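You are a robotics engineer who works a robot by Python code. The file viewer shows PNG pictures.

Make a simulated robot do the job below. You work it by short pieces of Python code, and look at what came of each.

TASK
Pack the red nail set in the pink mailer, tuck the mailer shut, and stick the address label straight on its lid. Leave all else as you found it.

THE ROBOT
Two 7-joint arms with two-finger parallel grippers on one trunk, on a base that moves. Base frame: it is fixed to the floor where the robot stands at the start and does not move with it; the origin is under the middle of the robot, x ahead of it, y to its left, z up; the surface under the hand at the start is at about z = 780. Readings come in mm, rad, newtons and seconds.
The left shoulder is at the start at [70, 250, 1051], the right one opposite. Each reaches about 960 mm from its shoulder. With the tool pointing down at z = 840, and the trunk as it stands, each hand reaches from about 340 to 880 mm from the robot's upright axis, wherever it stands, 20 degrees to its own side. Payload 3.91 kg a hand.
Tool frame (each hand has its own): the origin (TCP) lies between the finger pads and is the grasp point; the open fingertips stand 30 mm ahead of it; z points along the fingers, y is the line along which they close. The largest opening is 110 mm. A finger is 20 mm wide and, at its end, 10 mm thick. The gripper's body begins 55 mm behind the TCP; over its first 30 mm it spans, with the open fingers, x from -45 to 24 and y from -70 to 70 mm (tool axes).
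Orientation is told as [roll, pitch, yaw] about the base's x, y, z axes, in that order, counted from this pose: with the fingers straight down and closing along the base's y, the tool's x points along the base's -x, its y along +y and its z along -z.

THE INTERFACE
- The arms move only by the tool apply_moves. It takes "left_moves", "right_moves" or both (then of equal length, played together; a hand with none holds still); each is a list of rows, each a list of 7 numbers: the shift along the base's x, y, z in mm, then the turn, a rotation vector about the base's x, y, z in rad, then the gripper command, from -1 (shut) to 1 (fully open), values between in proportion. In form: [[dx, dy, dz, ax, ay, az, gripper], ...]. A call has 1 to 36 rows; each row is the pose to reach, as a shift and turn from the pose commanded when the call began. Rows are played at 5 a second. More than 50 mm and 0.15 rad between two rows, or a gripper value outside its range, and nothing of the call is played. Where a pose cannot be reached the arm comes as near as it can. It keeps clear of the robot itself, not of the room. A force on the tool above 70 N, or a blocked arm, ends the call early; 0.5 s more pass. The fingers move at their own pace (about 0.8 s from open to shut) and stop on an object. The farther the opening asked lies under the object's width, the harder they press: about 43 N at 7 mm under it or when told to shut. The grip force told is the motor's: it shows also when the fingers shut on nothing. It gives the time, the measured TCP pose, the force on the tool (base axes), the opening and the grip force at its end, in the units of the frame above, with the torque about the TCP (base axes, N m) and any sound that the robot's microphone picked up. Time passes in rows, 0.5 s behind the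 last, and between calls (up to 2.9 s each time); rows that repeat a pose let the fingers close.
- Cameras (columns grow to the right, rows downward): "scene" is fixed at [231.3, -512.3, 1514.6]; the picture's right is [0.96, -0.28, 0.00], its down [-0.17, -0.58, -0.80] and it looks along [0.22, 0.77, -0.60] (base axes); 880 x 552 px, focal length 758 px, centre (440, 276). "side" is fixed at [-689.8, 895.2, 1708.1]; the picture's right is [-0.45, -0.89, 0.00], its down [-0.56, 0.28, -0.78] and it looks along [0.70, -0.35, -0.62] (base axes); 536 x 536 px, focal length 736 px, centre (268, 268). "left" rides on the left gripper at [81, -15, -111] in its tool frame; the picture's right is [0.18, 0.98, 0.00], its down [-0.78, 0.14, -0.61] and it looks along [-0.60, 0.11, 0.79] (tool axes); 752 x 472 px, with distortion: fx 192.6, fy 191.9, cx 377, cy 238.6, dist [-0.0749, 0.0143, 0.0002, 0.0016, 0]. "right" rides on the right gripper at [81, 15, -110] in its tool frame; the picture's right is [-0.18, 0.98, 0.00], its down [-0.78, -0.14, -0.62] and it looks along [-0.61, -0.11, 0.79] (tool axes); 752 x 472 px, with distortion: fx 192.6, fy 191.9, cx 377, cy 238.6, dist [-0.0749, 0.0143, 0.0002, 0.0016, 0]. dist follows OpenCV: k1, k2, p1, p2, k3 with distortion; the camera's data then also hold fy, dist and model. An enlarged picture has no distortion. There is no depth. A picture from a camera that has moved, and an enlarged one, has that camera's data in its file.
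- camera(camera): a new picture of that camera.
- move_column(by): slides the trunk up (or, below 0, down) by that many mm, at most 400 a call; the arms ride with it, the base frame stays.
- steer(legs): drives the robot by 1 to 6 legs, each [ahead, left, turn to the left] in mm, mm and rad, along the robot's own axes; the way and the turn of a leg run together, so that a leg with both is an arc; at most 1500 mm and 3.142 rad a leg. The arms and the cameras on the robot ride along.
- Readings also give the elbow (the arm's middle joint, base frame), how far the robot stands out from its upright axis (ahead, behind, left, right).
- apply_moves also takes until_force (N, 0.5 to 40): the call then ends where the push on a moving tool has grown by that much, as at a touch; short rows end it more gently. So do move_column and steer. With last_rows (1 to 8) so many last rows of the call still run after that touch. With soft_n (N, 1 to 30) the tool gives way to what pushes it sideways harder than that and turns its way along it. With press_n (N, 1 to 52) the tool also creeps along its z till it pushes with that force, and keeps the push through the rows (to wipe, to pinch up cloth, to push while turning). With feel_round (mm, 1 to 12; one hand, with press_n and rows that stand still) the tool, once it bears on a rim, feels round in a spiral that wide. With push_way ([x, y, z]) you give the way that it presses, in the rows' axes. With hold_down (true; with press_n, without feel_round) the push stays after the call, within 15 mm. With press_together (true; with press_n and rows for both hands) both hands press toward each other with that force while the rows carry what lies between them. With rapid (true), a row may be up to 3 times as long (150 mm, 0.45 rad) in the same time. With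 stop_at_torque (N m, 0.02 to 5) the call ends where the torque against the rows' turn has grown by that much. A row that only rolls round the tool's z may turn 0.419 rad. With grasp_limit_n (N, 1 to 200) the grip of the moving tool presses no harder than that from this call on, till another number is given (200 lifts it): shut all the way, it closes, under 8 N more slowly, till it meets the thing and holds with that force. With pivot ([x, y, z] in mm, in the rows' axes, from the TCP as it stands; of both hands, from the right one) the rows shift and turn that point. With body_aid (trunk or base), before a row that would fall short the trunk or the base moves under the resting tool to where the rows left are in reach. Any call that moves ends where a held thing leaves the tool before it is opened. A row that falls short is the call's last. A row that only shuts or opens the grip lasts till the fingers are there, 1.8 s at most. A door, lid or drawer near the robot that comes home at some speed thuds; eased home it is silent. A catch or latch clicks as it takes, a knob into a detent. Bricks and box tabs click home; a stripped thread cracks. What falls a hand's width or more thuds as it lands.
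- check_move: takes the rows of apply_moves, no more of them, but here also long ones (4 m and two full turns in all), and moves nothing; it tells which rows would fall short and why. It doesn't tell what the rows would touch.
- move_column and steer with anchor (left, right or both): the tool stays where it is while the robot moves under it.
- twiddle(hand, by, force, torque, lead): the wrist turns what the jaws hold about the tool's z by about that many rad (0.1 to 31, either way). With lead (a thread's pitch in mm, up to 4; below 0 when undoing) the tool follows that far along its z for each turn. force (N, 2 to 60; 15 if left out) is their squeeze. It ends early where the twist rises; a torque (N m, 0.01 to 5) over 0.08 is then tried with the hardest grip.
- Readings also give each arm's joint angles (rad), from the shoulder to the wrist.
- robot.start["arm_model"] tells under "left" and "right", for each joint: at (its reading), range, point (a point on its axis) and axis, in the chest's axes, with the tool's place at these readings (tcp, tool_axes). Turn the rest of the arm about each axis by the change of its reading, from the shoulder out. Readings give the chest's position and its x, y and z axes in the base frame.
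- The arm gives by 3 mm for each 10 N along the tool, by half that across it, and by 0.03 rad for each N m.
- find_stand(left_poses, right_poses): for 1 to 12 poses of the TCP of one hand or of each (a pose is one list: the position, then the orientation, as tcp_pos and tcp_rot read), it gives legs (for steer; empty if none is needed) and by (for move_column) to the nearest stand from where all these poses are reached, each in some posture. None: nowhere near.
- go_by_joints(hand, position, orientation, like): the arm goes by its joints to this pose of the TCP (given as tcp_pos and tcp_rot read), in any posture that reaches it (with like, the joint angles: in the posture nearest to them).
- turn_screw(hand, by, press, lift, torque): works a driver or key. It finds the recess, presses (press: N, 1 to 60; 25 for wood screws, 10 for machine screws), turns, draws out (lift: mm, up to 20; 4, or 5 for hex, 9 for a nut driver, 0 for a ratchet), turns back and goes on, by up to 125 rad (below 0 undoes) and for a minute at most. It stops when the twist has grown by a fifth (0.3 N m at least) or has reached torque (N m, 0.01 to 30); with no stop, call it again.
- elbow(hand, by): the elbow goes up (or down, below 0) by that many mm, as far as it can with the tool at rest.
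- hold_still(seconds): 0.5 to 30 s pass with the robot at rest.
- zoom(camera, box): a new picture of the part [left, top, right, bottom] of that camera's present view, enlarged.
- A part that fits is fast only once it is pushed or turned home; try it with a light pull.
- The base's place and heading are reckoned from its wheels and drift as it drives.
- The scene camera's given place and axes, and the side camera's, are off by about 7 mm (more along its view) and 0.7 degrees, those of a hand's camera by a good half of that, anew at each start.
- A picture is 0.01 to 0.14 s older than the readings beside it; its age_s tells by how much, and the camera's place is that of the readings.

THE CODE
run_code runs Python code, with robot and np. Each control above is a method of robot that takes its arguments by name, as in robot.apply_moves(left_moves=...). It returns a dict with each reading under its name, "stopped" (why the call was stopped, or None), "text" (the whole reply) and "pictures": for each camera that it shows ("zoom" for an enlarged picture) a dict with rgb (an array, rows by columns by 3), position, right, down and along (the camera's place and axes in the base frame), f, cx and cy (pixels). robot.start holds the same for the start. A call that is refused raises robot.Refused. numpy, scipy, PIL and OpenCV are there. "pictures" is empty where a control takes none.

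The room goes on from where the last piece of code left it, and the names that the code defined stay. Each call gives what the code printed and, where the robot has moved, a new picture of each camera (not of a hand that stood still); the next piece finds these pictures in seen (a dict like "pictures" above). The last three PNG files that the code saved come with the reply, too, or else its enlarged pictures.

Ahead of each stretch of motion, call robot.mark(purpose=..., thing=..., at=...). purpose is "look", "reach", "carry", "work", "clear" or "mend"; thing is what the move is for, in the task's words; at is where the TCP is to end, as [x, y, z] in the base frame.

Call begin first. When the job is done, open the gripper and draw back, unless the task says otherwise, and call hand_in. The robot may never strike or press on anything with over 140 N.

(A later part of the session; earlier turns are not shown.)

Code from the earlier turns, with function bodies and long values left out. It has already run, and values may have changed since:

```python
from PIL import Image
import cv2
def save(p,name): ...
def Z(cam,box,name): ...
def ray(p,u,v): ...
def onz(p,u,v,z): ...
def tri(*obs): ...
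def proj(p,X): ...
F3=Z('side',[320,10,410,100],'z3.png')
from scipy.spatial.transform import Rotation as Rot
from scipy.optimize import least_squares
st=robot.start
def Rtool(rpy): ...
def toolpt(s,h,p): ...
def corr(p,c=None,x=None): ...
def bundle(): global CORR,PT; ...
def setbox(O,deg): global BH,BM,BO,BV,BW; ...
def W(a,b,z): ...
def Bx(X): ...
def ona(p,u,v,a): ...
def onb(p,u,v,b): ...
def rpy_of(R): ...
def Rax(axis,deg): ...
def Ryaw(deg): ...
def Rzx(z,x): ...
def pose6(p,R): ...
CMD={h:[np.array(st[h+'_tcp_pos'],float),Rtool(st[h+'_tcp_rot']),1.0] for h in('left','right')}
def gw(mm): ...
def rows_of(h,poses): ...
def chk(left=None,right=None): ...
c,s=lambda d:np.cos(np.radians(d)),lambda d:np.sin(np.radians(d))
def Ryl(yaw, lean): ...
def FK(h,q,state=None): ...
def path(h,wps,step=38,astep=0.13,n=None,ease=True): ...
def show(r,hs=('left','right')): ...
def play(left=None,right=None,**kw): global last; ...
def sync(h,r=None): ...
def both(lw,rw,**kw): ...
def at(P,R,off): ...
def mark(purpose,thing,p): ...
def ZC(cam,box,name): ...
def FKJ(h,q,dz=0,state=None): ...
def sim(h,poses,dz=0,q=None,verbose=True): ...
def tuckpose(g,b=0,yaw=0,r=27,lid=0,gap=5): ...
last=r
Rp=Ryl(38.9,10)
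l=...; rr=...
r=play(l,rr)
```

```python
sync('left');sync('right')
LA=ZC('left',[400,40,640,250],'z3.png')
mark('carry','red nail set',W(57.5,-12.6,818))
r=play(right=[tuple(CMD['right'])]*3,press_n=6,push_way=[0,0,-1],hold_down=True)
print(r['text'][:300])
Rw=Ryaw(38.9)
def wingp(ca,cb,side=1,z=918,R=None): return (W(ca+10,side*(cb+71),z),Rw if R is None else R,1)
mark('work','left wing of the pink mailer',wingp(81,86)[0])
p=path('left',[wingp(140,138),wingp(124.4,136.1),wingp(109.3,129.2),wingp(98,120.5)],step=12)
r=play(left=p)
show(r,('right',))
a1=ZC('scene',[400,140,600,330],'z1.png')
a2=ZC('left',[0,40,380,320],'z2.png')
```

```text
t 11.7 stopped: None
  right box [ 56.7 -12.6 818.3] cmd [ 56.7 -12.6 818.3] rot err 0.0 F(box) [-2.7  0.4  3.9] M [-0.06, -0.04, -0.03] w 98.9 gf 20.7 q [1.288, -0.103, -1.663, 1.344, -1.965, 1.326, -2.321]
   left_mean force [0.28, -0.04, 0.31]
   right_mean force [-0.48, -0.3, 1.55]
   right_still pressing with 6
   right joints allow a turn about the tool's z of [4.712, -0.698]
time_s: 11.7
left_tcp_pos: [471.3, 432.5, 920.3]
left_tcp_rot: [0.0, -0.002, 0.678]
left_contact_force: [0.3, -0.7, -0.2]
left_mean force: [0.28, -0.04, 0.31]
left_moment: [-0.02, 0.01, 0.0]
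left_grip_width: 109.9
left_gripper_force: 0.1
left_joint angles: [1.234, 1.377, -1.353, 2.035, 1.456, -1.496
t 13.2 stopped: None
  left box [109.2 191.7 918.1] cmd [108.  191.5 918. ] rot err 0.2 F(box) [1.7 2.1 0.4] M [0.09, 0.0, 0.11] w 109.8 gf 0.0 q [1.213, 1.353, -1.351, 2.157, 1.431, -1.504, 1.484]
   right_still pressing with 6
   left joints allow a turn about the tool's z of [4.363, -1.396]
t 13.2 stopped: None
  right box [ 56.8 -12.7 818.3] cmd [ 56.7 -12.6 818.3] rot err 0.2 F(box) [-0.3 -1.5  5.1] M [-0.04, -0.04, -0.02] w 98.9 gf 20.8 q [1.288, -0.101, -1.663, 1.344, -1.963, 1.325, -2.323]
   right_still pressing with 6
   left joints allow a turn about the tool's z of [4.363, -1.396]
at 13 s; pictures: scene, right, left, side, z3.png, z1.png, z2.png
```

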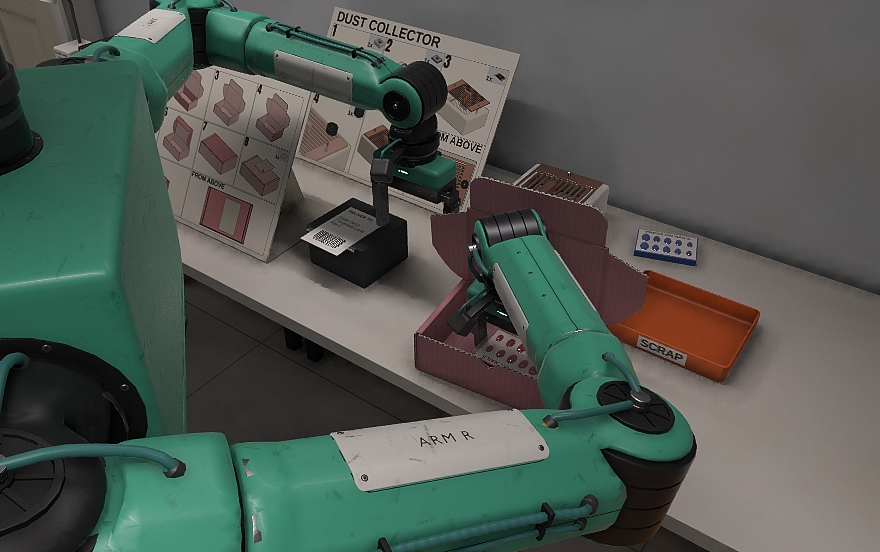

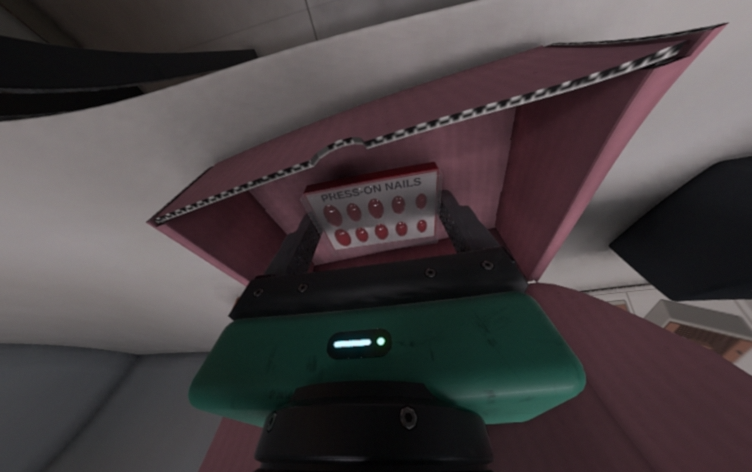

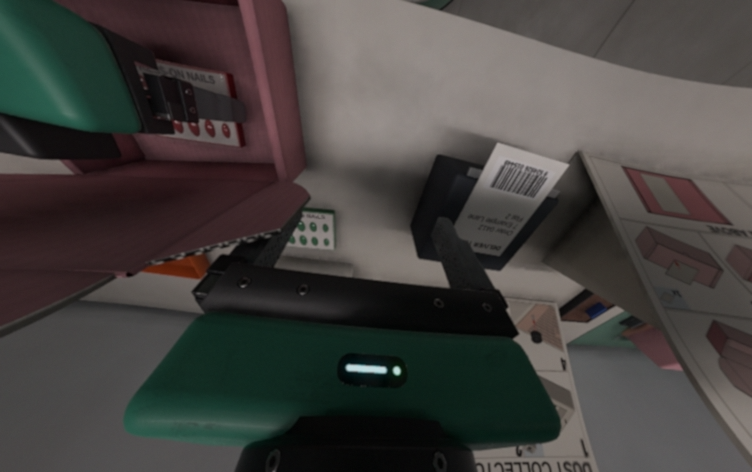

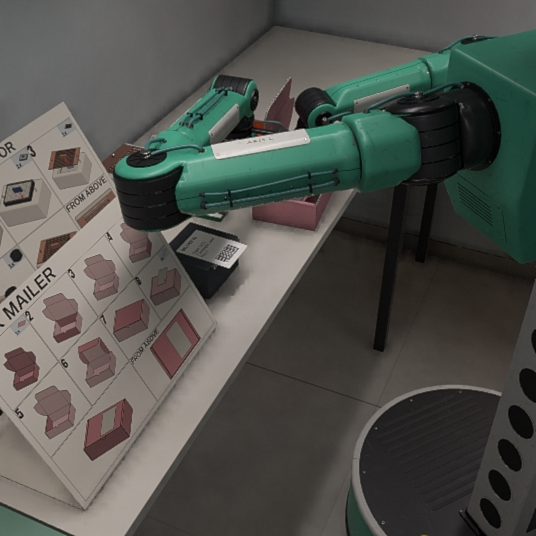

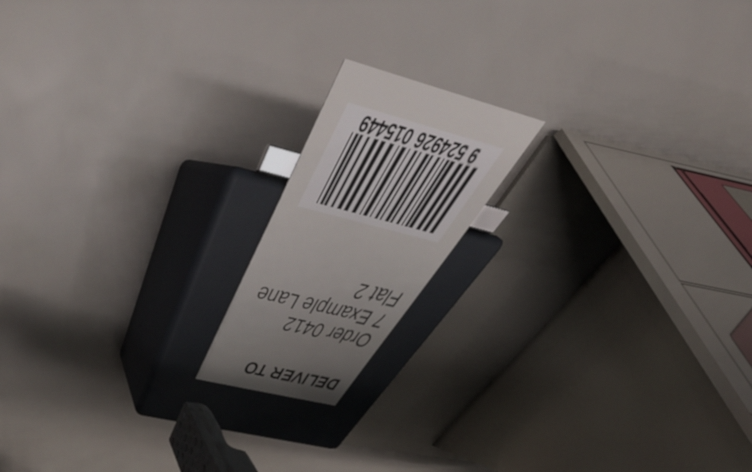

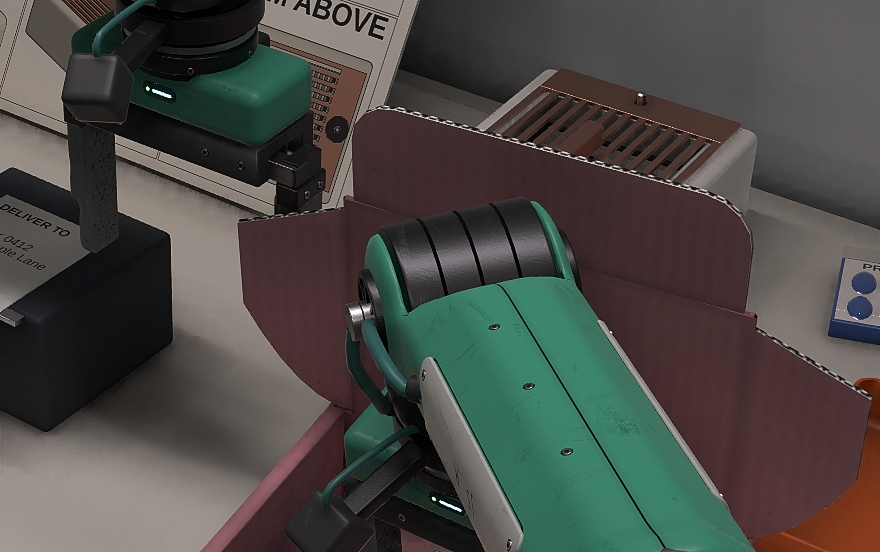

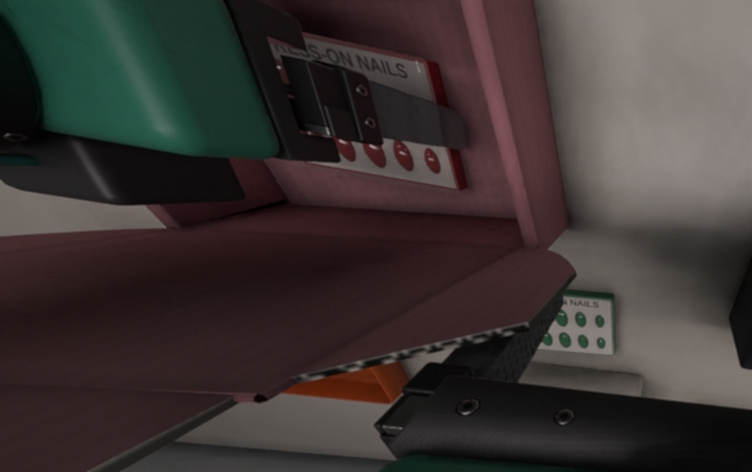

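```python
MS=dict(x=481.3,y=169.8,h=38.9,lid=0.,wl=0.,wr=0.,tk=0.)
WPROF=[(2.5,0),(2.5,4),(5,11),(14,22),(30,37),(45,46),(59,52.5),(108.5,52.5),(128,0)]
TPROF=[(92.5,0),(92.5,37),(87,51),(73,57),(-73,57),(-87,51),(-92.5,37),(-92.5,0)]
def mloc(m,k):
    e=np.array([-s(m['lid']),0,c(m['lid'])]);n=np.array([-c(m['lid']),0,-s(m['lid'])]);H=np.array([138.3,0,844.]);w=np.array([0,1.,0])
    if k[0]=='b': return np.array(k[1:],float)
    if k[0]=='l': return H+k[1]*e+k[2]*w
    if k[0] in('wl','wr'):
        sg=1 if k[0]=='wl' else -1;g=m[k[0]];return H+k[1]*e+sg*w*(98.3+k[2]*c(g))+n*k[2]*s(g)
    if k[0]=='t': g=m['tk'];return H+135*e+k[1]*w+k[2]*(c(g)*e+s(g)*n)
def mpt(m,k): return np.array([m['x'],m['y'],0])+Rax([0,0,1],m['h'])@mloc(m,k)
KP=dict(FL=('b',0,109,843.7),FR=('b',0,-109,843.7),BL=('b',139.7,109,843.7),BR=('b',139.7,-109,843.7),
FLb=('b',0,108.5,780),FRb=('b',0,-108.5,780),BLb=('b',139.7,108.5,780),BRb=('b',139.7,-108.5,780),
lidL=('l',135,96.6),lidR=('l',135,-96.6),wLt=('wl',108.5,52.5),wLb=('wl',59,52.5),wRt=('wr',108.5,52.5),wRb=('wr',59,52.5),
wL0=('wl',128,0),wR0=('wr',128,0),tL=('t',73,57),tR=('t',-73,57),nL=('b',1.3,11.5,843.5),nR=('b',1.3,-11.5,843.5))
def mlines():
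    L=[[KP[k] for k in('FL','FR','BR','BL','FL')],[KP[k] for k in('FLb','FRb','BRb','BLb','FLb')]]
    L+=[[KP[k],KP[k+'b']] for k in('FL','FR','BR','BL')]
    L+=[[('b',3,sg*102,843.7),('b',137,sg*102,843.7)] for sg in(1,-1)]
    L+=[[('l',0,98),('l',135,97),('l',135,-97),('l',0,-98)]]
    L+=[[(w,)+p for p in WPROF] for w in('wl','wr')]+[[('t',)+p for p in TPROF]]
    return L
def overlay(p,m,name):
    im=np.ascontiguousarray(np.clip(p['rgb']*1.4,0,255).astype(np.uint8))
    for ln in mlines():
        uv=proj(p,[mpt(m,k) for k in ln])
        cv2.polylines(im,[np.clip(uv*8,-1e6,1e6).astype(np.int32)],False,(255,255,0),1,cv2.LINE_AA,3)
    Image.fromarray(im).save(name)
def fit(obs,keys,m0=None):
    m0=dict(m0 or MS)
    def res(x):
        m=dict(m0);m.update(zip(keys,x));r=[]
        for p,u,v,k in obs:
            o,d=ray(p,u,v)
            if isinstance(k,list):
                P0,P1=[mpt(m,KP.get(j,j)) for j in k];nn=np.cross(d,P1-P0);r+=[(P0-o)@nn/np.linalg.norm(nn),0,0]
            else:
                w=mpt(m,KP.get(k,k))-o;r+=list(w-d*(w@d))
        return np.array(r)
    q=least_squares(res,[m0[k] for k in keys]);m0.update(zip(keys,q.x))
    print({k:round(float(v),1) for k,v in m0.items()},np.linalg.norm(q.fun.reshape(-1,3),axis=1))
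    return m0
def SN(cam):
    p=dict(seen[cam]);p['cam']=cam;return corr(p)
rc=SN('right');scn=SN('scene');lc=SN('left')
MS=fit([(rc,727,24,'FL'),(rc,147,222,'FR'),(scn,414.5,332,'FL'),(scn,416,369,'FLb'),(a1,344,197,'lidL'),(a1,756,316,'lidR'),(a1,238,221,'wLt'),(a1,243,301,'wLb'),(a1,872,396,'wRt'),
 (a2,262,398,'lidL'),(a2,528,328,'wLt'),(a2,577,275,'wLb'),(a2,568,225,'BLb')],['x','y','h','lid','wl'])
overlay(a1,MS,'z1.png');overlay(a2,MS,'z2.png')
print([Bx(mpt(MS,KP[k])) for k in('FLb','FRb','BLb','BRb')])
```

```text
{'x': 481.6, 'y': 151.5, 'h': 45.2, 'lid': 7.3, 'wl': 9.5, 'wr': 0.0, 'tk': 0.0} [1.9 0.4 2.3 0.4 1.1 1.3 0.4 1.1 1.  0.2 1.4 0.5 1.2]
[array([-23.3,  93.4, 780. ]), array([   0.7, -122.2,  780. ]), array([115.6, 108.9, 780. ]), array([ 139.6, -106.8,  780. ])]
at 13 s; pictures: z1.png, z2.png
```

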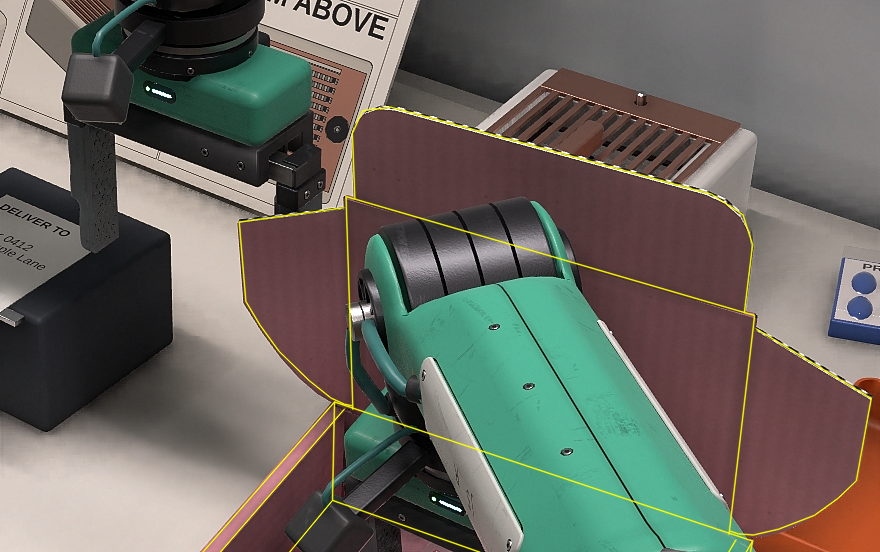

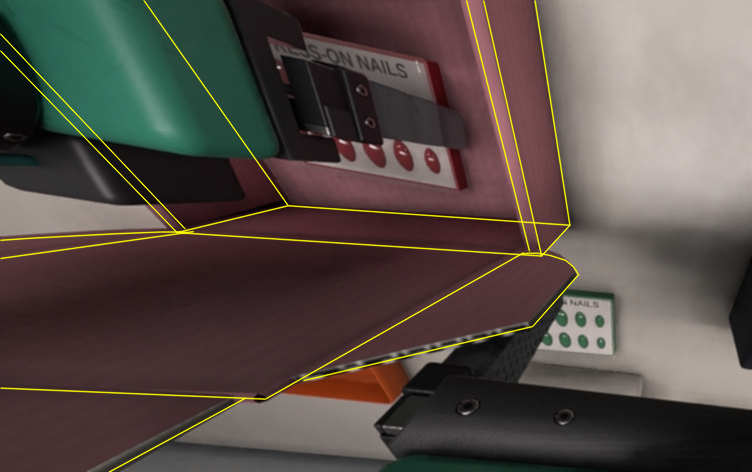

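```python
BO0,BM0=BO.copy(),BM.copy()
def Tx(X): return (np.array(X)-BO0)@BM0
def TW(a,b,z): return BO0+BM0@np.array([a,b,z],float)
setbox((MS['x'],MS['y']),MS['h'])
sync('left');sync('right')
mark('work','pink mailer (hold it down)',CMD['right'][0])
r=play(right=[tuple(CMD['right'])]*3,press_n=24,push_way=[0,0,-1],hold_down=True)
show(r,('left',))
Rw=Ryaw(MS['h'])
mark('work','left wing of the pink mailer',wingp(95.5,124)[0])
p=path('left',[wingp(123,135),wingp(108.3,131),wingp(95.5,124)],step=9)
r=play(left=p)
show(r,('right',))
a1=ZC('scene',[400,140,600,330],'z1.png')
a2=ZC('left',[0,40,380,320],'z2.png')
```

```text
t 14.0 stopped: None
  right box [ 67.9  -5.7 818. ] cmd [ 67.9  -5.7 818. ] rot err 0.0 F(box) [-2.8 -3.  22.3] M [-0.09, -0.05, -0.01] w 98.9 gf 21.1 q [1.288, -0.103, -1.665, 1.339, -1.967, 1.321, -2.323]
   left_mean force [0.48, 3.16, -1.07]
   right_mean force [0.51, -3.06, 17.7]
   right_still pressing with 24
   right joints allow a turn about the tool's z of [4.538, -0.698]
t 14.0 stopped: None
  left box [142.  193.4 919.1] cmd [142.5 191.5 918.1] rot err 0.2 F(box) [2.1 2.5 0.2] M [0.11, 0.03, 0.15] w 109.8 gf 0.0 q [1.211, 1.351, -1.351, 2.154, 1.429, -1.506, 1.484]
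   left_mean force [0.48, 3.16, -1.07]
   right_mean force [0.51, -3.06, 17.7]
   right_still pressing with 24
   right joints allow a turn about the tool's z of [4.538, -0.698]
t 15.7 stopped: None
  left box [105.8 194.4 917.9] cmd [105.5 195.  918. ] rot err 0.3 F(box) [2.1 0.6 0. ] M [0.0, 0.03, 0.14] w 109.9 gf 0.0 q [1.192, 1.358, -1.346, 2.253, 1.415, -1.506, 1.682]
   right_still pressing with 24
   left joints allow a turn about the tool's z of [4.538, -1.222]
t 15.7 stopped: None
  right box [ 69.   -5.  818.1] cmd [ 67.9  -5.7 818. ] rot err 0.2 F(box) [-0.4 -1.6 22. ] M [-0.14, -0.14, 0.02] w 98.9 gf 20.9 q [1.288, -0.105, -1.667, 1.34, -1.97, 1.319, -2.321]
   right_still pressing with 24
   left joints allow a turn about the tool's z of [4.538, -1.222]
at 16 s; pictures: scene, left, side, z1.png, z2.png
```

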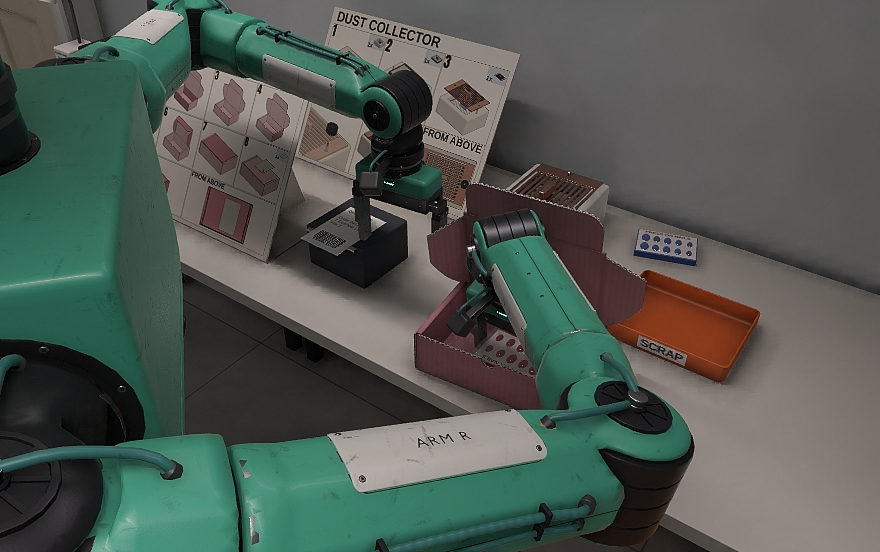

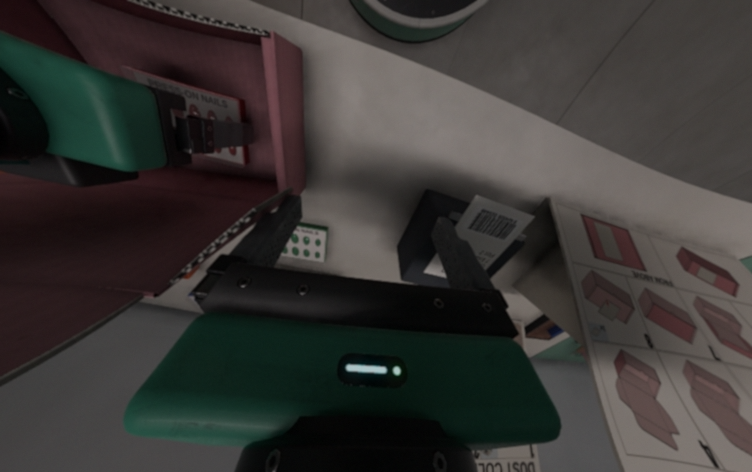

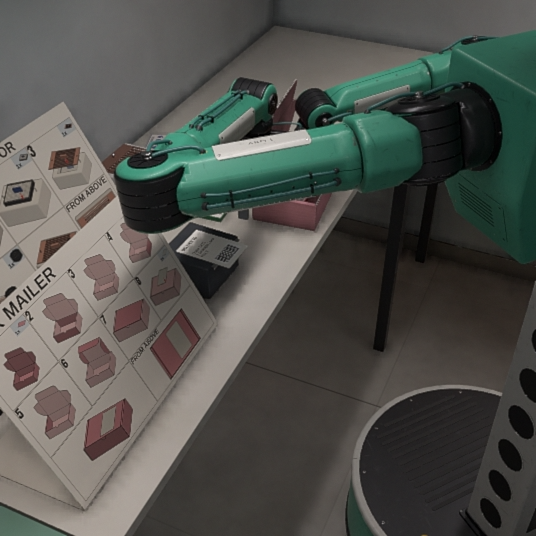

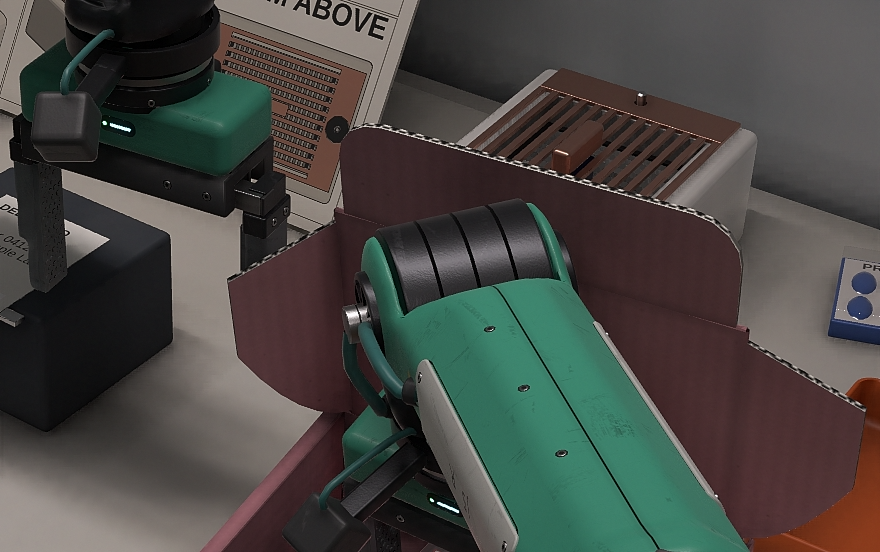

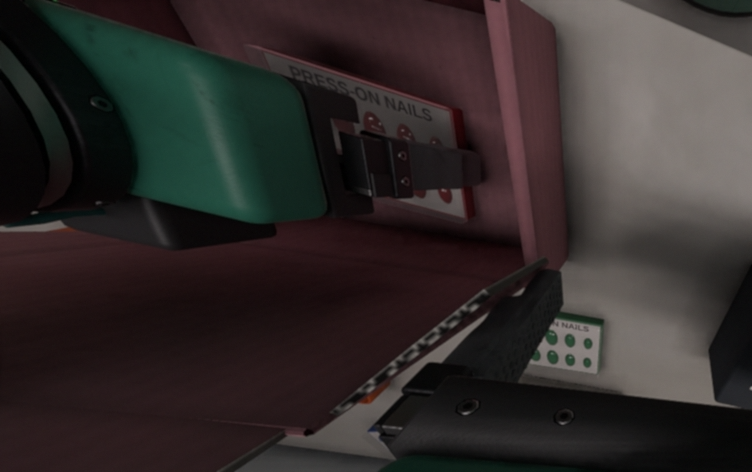

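```python
scn=SN('scene');lc=SN('left')
MS=fit([(lc,274,31,'FL'),(lc,302,50,'FLb'),(scn,414.5,332,'FL'),(scn,416,369,'FLb'),(a1,335,209,'lidL'),(a1,748,330,'lidR'),(a1,228,280,'wLt'),(a1,238,357,'wLb'),(a1,866,408,'wRt'),
 (a2,310,432,'lidL'),(a2,487,291,'wLt'),(a2,547,259,'wLb'),(a2,568,256,'BLb')],['x','y','h','lid','wl'])
overlay(a1,MS,'z1.png')
for k in('wLt','wLb','lidL','tL'):print(k,Bx(mpt(MS,KP[k])))
print(Bx(last['left_elbow']))
```

```text
{'x': 482.1, 'y': 152.7, 'h': 45.3, 'lid': 11.5, 'wl': 46.1, 'wr': 0.0, 'tk': 0.0} [0.6 0.6 1.6 1.2 0.9 1.7 0.6 1.4 0.6 1.2 0.7 0.5 1.1]
wLt [ 80.8 135.2 942.8]
wLb [ 90.6 135.2 894.3]
lidL [112.7  97.1 976.3]
tL [ 101.4   73.5 1032.2]
[ 125.1  563.6 1136.1]
at 16 s; pictures: z1.png
```

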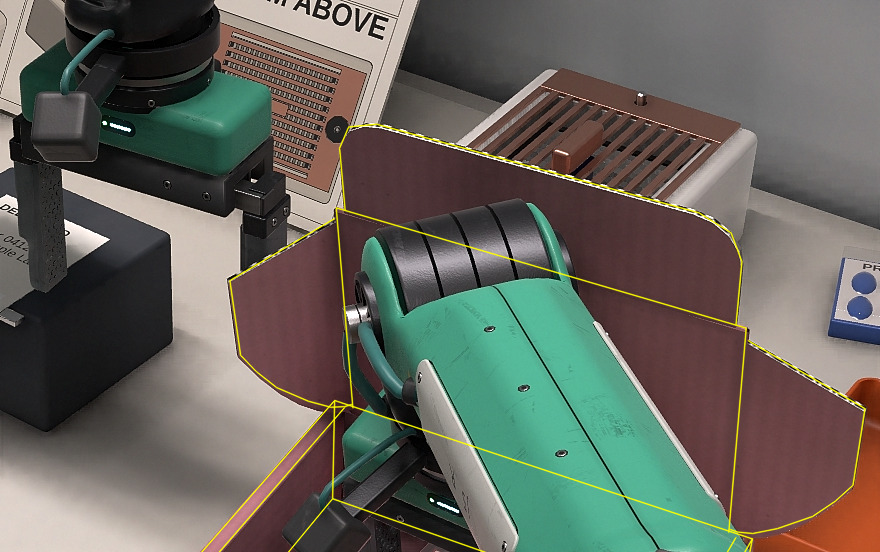

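```python
setbox((MS['x'],MS['y']),MS['h']);sync('left')
mark('work','left wing of the pink mailer',wingp(77,88)[0])
p=path('left',[wingp(86,116),wingp(79,100),wingp(77,88)],step=7)
chk(p)
r=play(left=p,until_force=7)
show(r,('right',))
a1=ZC('scene',[400,140,600,330],'z1.png')
a2=ZC('left',[0,40,380,320],'z2.png')
```

```text
every row is in reach
t 18.0 stopped: None
  left box [ 84.6 161.1 918.3] cmd [ 87. 159. 918.] rot err 0.4 F(box) [ 0.7  3.2 -0.6] M [-0.12, -0.13, 0.07] w 109.8 gf 0.0 q [1.194, 1.25, -1.337, 2.25, 1.401, -1.543, 1.782]
   right_still pressing with 24
   left joints allow a turn about the tool's z of [4.712, -1.222]
t 18.0 stopped: None
  right box [ 67.7  -5.4 817.9] cmd [ 66.6  -6.2 818. ] rot err 0.3 F(box) [-0.3 -1.3 22.6] M [-0.03, -0.12, -0.03] w 98.9 gf 20.6 q [1.286, -0.103, -1.667, 1.34, -1.97, 1.316, -2.321]
   right_still pressing with 24
   left joints allow a turn about the tool's z of [4.712, -1.222]
at 18 s; pictures: scene, left, side, z1.png, z2.png
```

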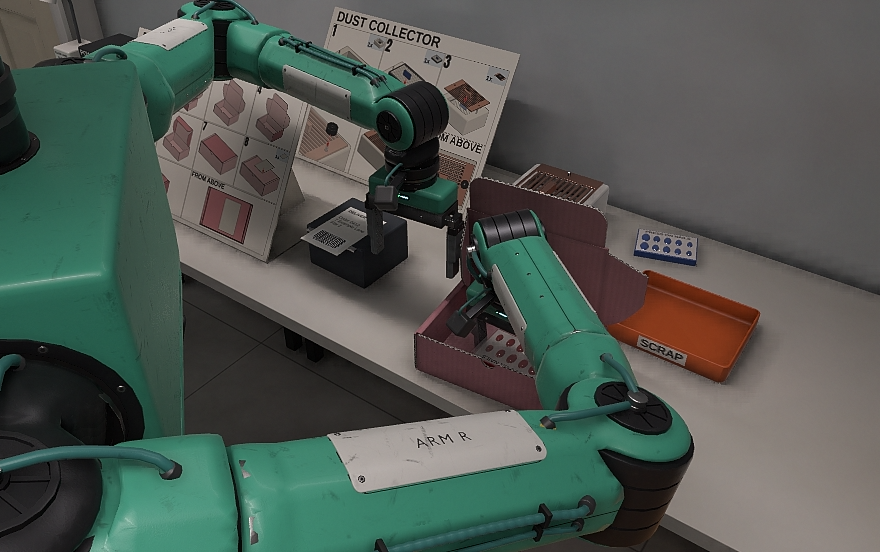

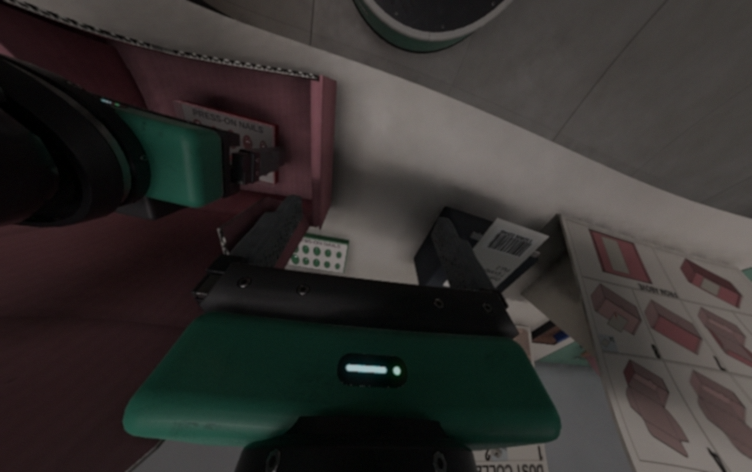

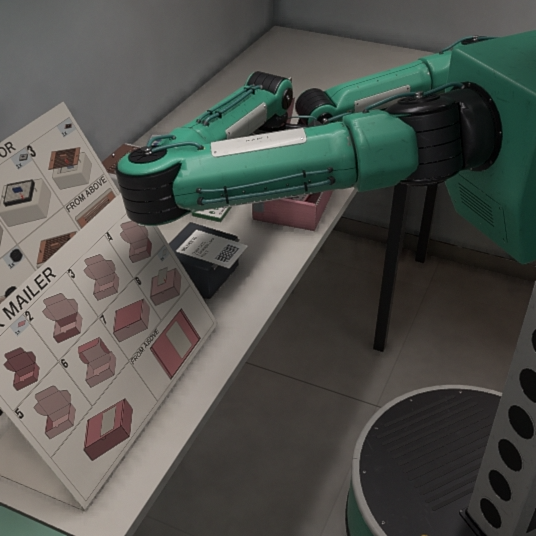

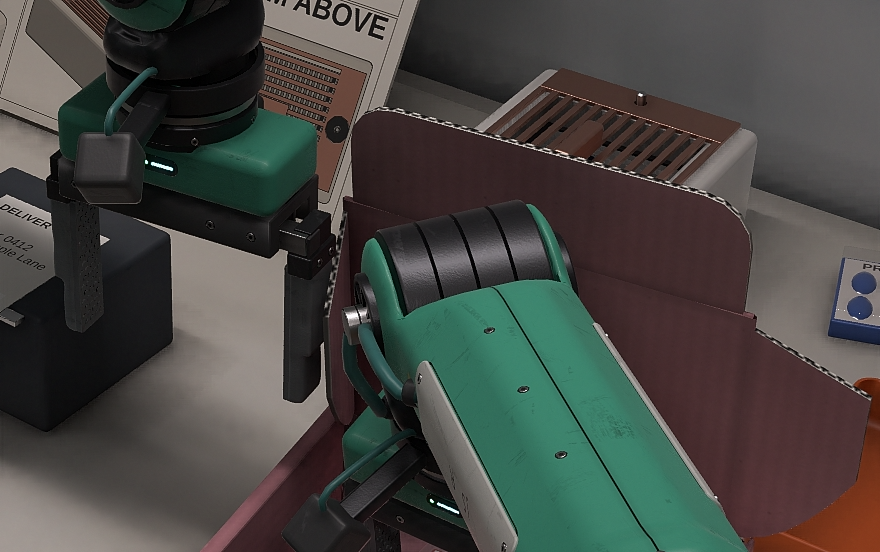

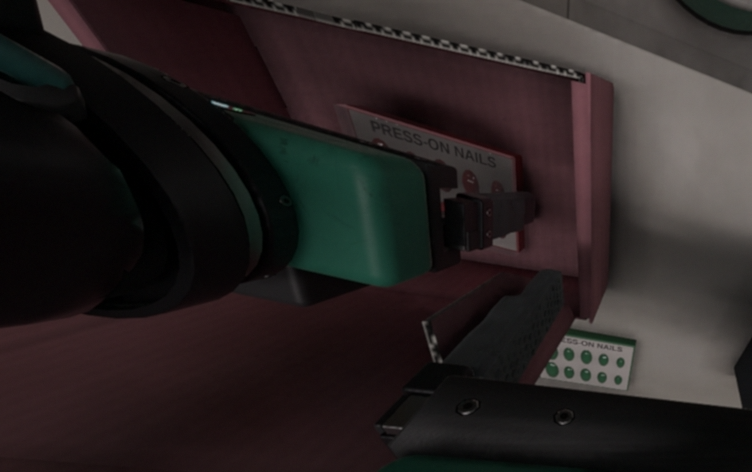

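```python
scn=SN('scene');lc=SN('left')
MS=fit([(a2,591,74,'FL'),(a2,613,84,'FLb'),(scn,414.5,332,'FL'),(scn,416,369,'FLb'),(a1,343,198,'lidL'),(a1,755,316,'lidR'),(a1,327,316,'wLt'),(a1,330,399,'wLb'),(a1,871,398,'wRt'),
 (a2,425,321,'wLt'),(a2,505,272,'wLb'),(a2,607,286,'BLb')],['x','y','h','lid','wl'])
overlay(a1,MS,'z1.png')
for k in('wLt','wLb','lidL','tL'):print(k,Bx(mpt(MS,KP[k])))
print(Tx(last['left_elbow']))
```

```text
{'x': 482.7, 'y': 151.4, 'h': 45.5, 'lid': 8.1, 'wl': 109.2, 'wr': 0.0, 'tk': 0.0} [0.6 1.4 2.8 0.8 1.2 0.8 1.1 1.7 0.6 2.2 1.4 3.4]
wLt [ 73.   79.9 944.4]
wLb [ 80.1  79.9 895.4]
lidL [118.3  95.6 977.6]
tL [ 110.3   72.  1034.1]
[  71.4  524.8 1121.5]
at 18 s; pictures: z1.png
```

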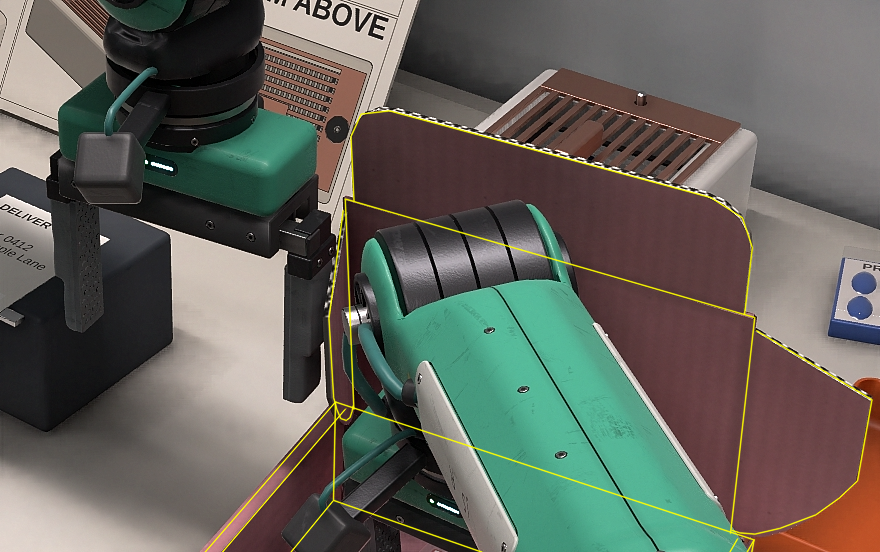

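```python
sync('left')
mark('clear','left wing of the pink mailer',wingp(72,116)[0])
r=play(left=path('left',[wingp(72,116)],step=14))
a1=ZC('scene',[400,140,600,330],'z1.png')
a2=ZC('left',[0,40,380,320],'z2.png')
```

```text
t 19.0 stopped: None
  left box [ 83.4 185.2 918.2] cmd [ 82. 187. 918.] rot err 0.6 F(box) [ 0.   0.4 -0.1] M [-0.03, -0.05, 0.0] w 109.9 gf 0.1 q [1.18, 1.316, -1.337, 2.29, 1.401, -1.534, 1.749]
   right_still pressing with 24
   left joints allow a turn about the tool's z of [4.712, -1.222]
at 19 s; pictures: scene, left, side, z1.png, z2.png
```

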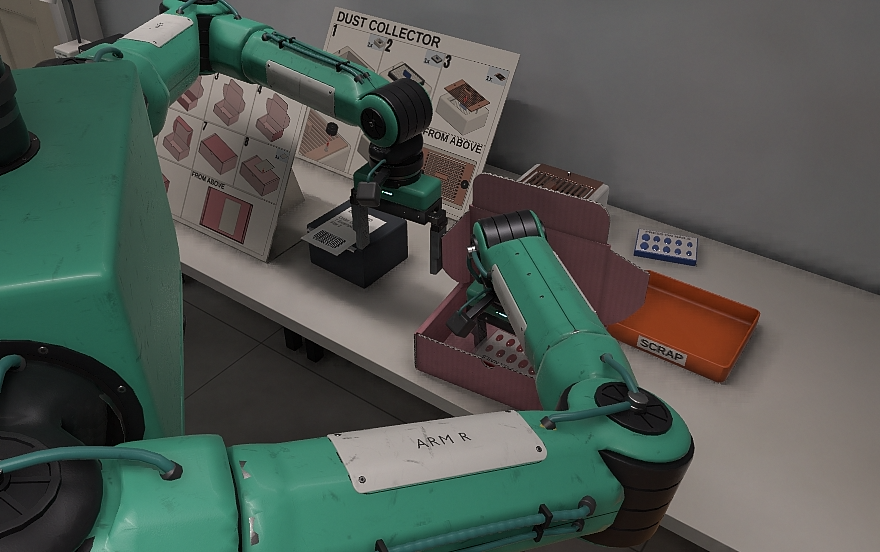

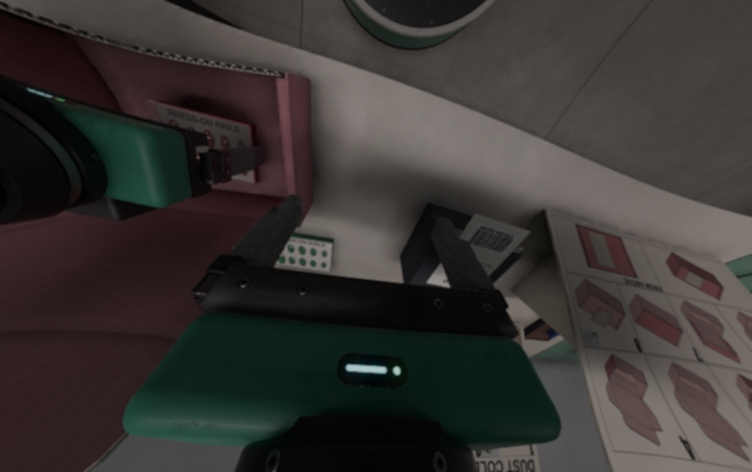

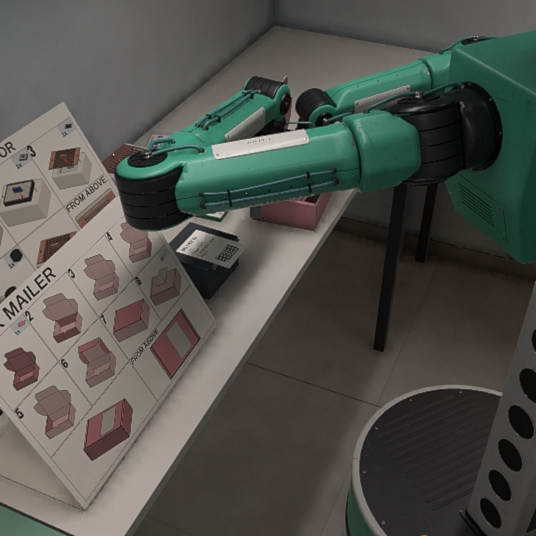

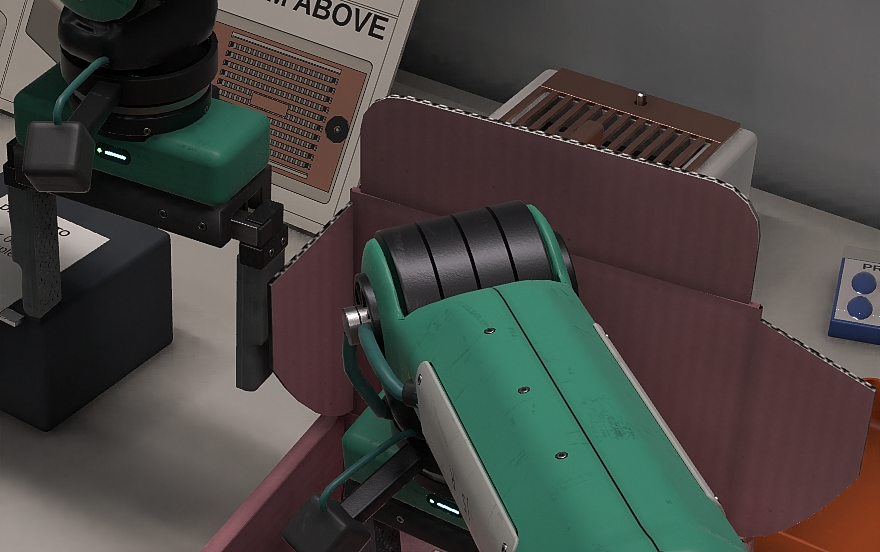

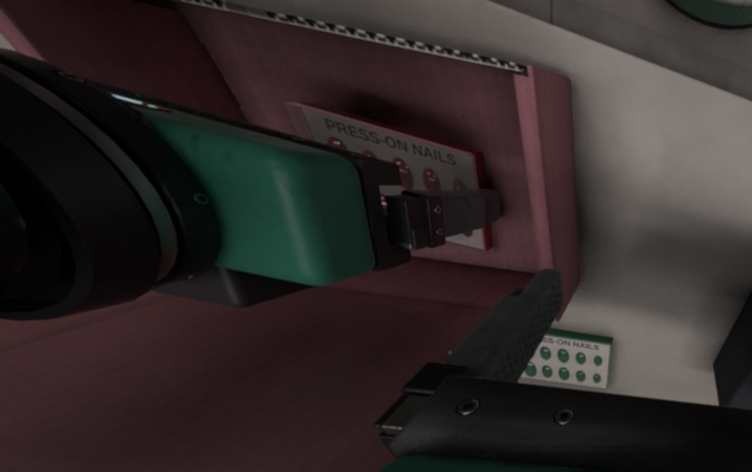

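```python
MS.update(x=482.3,y=152.3,h=45.3)
MS=fit([(a1,351,187,'lidL'),(a1,762,306,'lidR'),(a1,271,283,'wLt'),(a1,273,368,'wLb'),(a1,876,389,'wRt')],['lid','wl'])
for k in('wLt','wLb','lidL','tL'):print(k,Bx(mpt(MS,KP[k])))
b1=ZC('scene',[410,195,490,285],'z1.png')
```

```text
{'x': 482.3, 'y': 152.3, 'h': 45.3, 'lid': 4.6, 'wl': 73.2, 'wr': 0.0, 'tk': 0.0} [1.1 1.4 0.5 0.6 0.4]
wLt [ 79.3 113.  948.1]
wLb [ 83.3 113.  898.8]
lidL [127.3  96.2 978.6]
tL [ 122.8   72.6 1035.4]
at 19 s; pictures: z1.png
```

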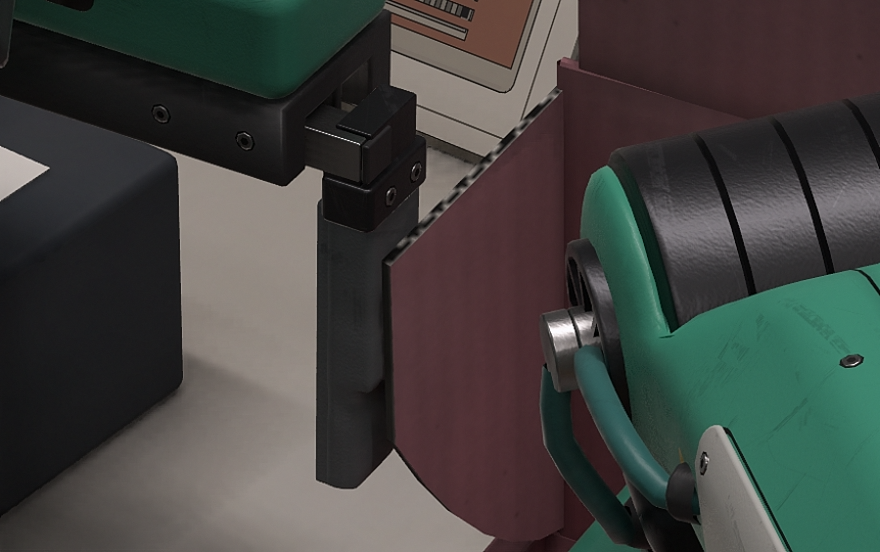

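```python
r=robot.hold_still(seconds=1.5);last=r;show(r)
print(np.round(np.array(r['left_mean force'])@BM,2).tolist(),np.round(np.array(r['right_mean force'])@BM,2).tolist())
b1=ZC('scene',[410,195,490,285],'z1.png')
b2=ZC('right',[380,0,752,472],'z2.png')
```

```text
t 20.5 stopped: None
  left box [ 84.7 185.5 917.3] cmd [ 82. 187. 918.] rot err 0.7 F(box) [ 0.6  0.7 -0.1] M [0.0, -0.01, 0.0] w 109.9 gf 0.1 q [1.18, 1.316, -1.335, 2.29, 1.403, -1.536, 1.747]
  right box [ 67.9  -5.2 817.9] cmd [ 66.6  -6.2 818. ] rot err 0.3 F(box) [-0.2 -0.6 23.1] M [-0.01, -0.08, -0.03] w 98.9 gf 21.2 q [1.286, -0.103, -1.667, 1.34, -1.97, 1.316, -2.321]
   left_mean force [-0.27, 0.42, -0.12]
   right_mean force [0.91, -1.14, 22.69]
   right_still pressing with 24
[0.11, 0.49, -0.12] [-0.17, -1.45, 22.69]
at 20 s; pictures: scene, side, z1.png, z2.png
```

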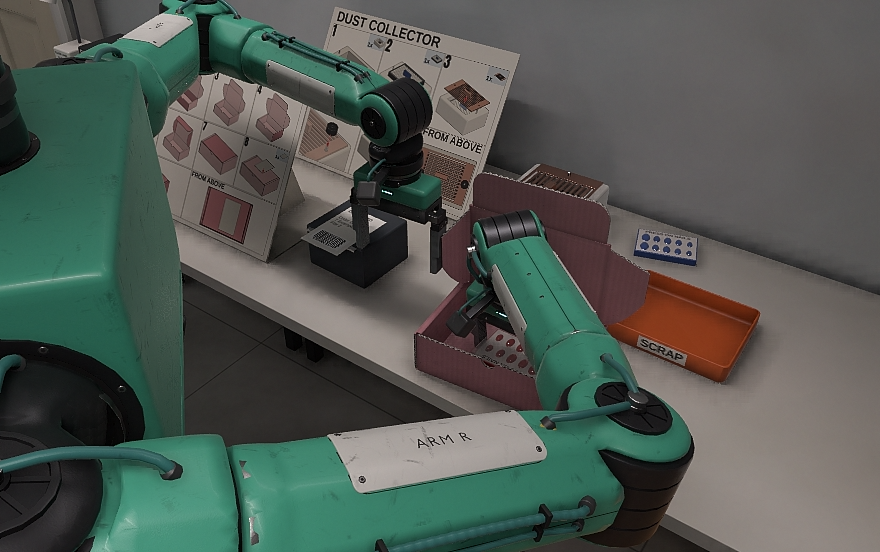

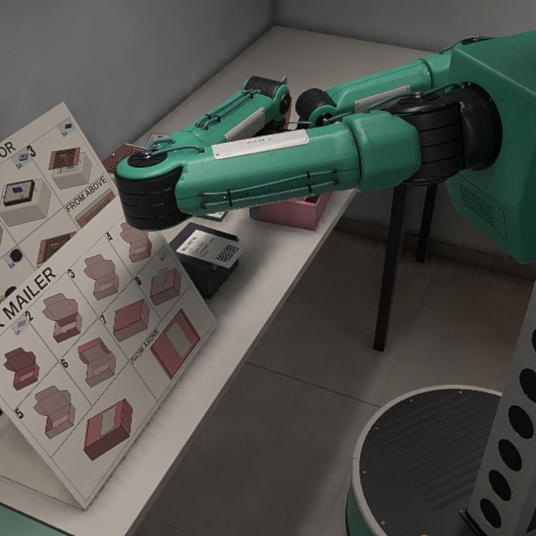

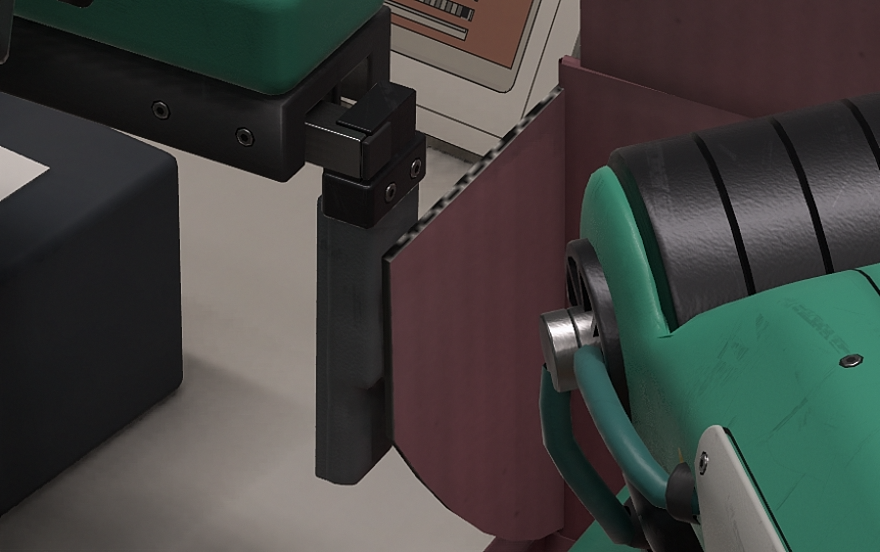

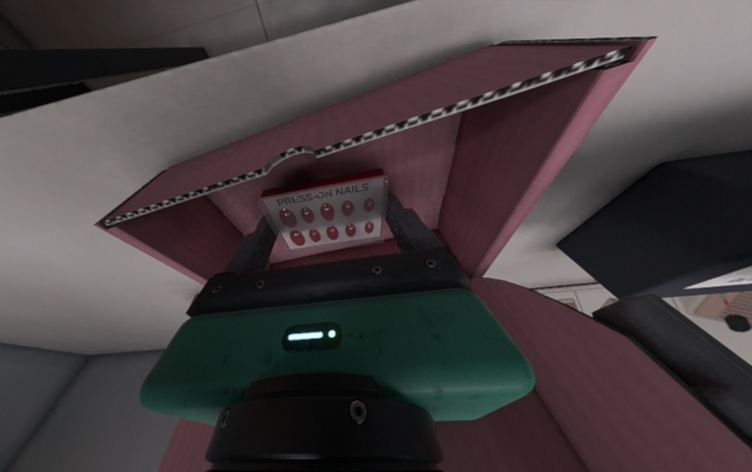

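```python
# measure the hand's body from the earlier pictures
cF3=corr(F3)
def tool_on(p,u,v,state,h,axis,val):
    o,d=ray(p,u,v);R=Rtool(state[h+'_tcp_rot']);o=(o-np.array(state[h+'_tcp_pos']))@R;d=d@R
    return o+d*(val-o[axis])/d[axis]
for n,uv,xv in [('rail +y low',(198,258),20),('rail +y top',(199,205),20),('rail -y low',(442,208),20),('green +y top',(212,148),22),('green -y top',(449,90),22),('finger in tip',(158,459),10),('finger out tip',(140,461),10),('step',(438,327),10),('block low',(456,219),10),('block top',(459,167),10)]:
    print(n,tool_on(cF3,*uv,st,'right',0,xv))
sync('left')
def wcorner(ca,cb,rot=0,side=1,z=918):
    R=Ryaw(MS['h']+side*rot);return (at(W(ca,side*cb,z),R,[-10,-side*71,0]),R,1)
pw=path('left',[wcorner(98,100,2),wcorner(96,86,6),wcorner(100,75,11),wcorner(109,66.5,15),wcorner(118,62,18)],step=9)
chk(pw)
```

```text
rail +y low [ 20.   53.9 -53.8]
rail +y top [ 20.   55.4 -74.5]
rail -y low [ 20.  -55.6 -53.6]
green +y top [ 22.   53.  -96.4]
green -y top [  22.   -51.  -100.8]
finger in tip [10.  58.3 29.9]
finger out tip [10.  66.5 29. ]
step [ 10.  -67.8   0.4]
block low [ 10.  -70.4 -43. ]
block top [ 10.  -68.9 -63.8]
every row is in reach
at 20 s; pictures: scene, side
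```

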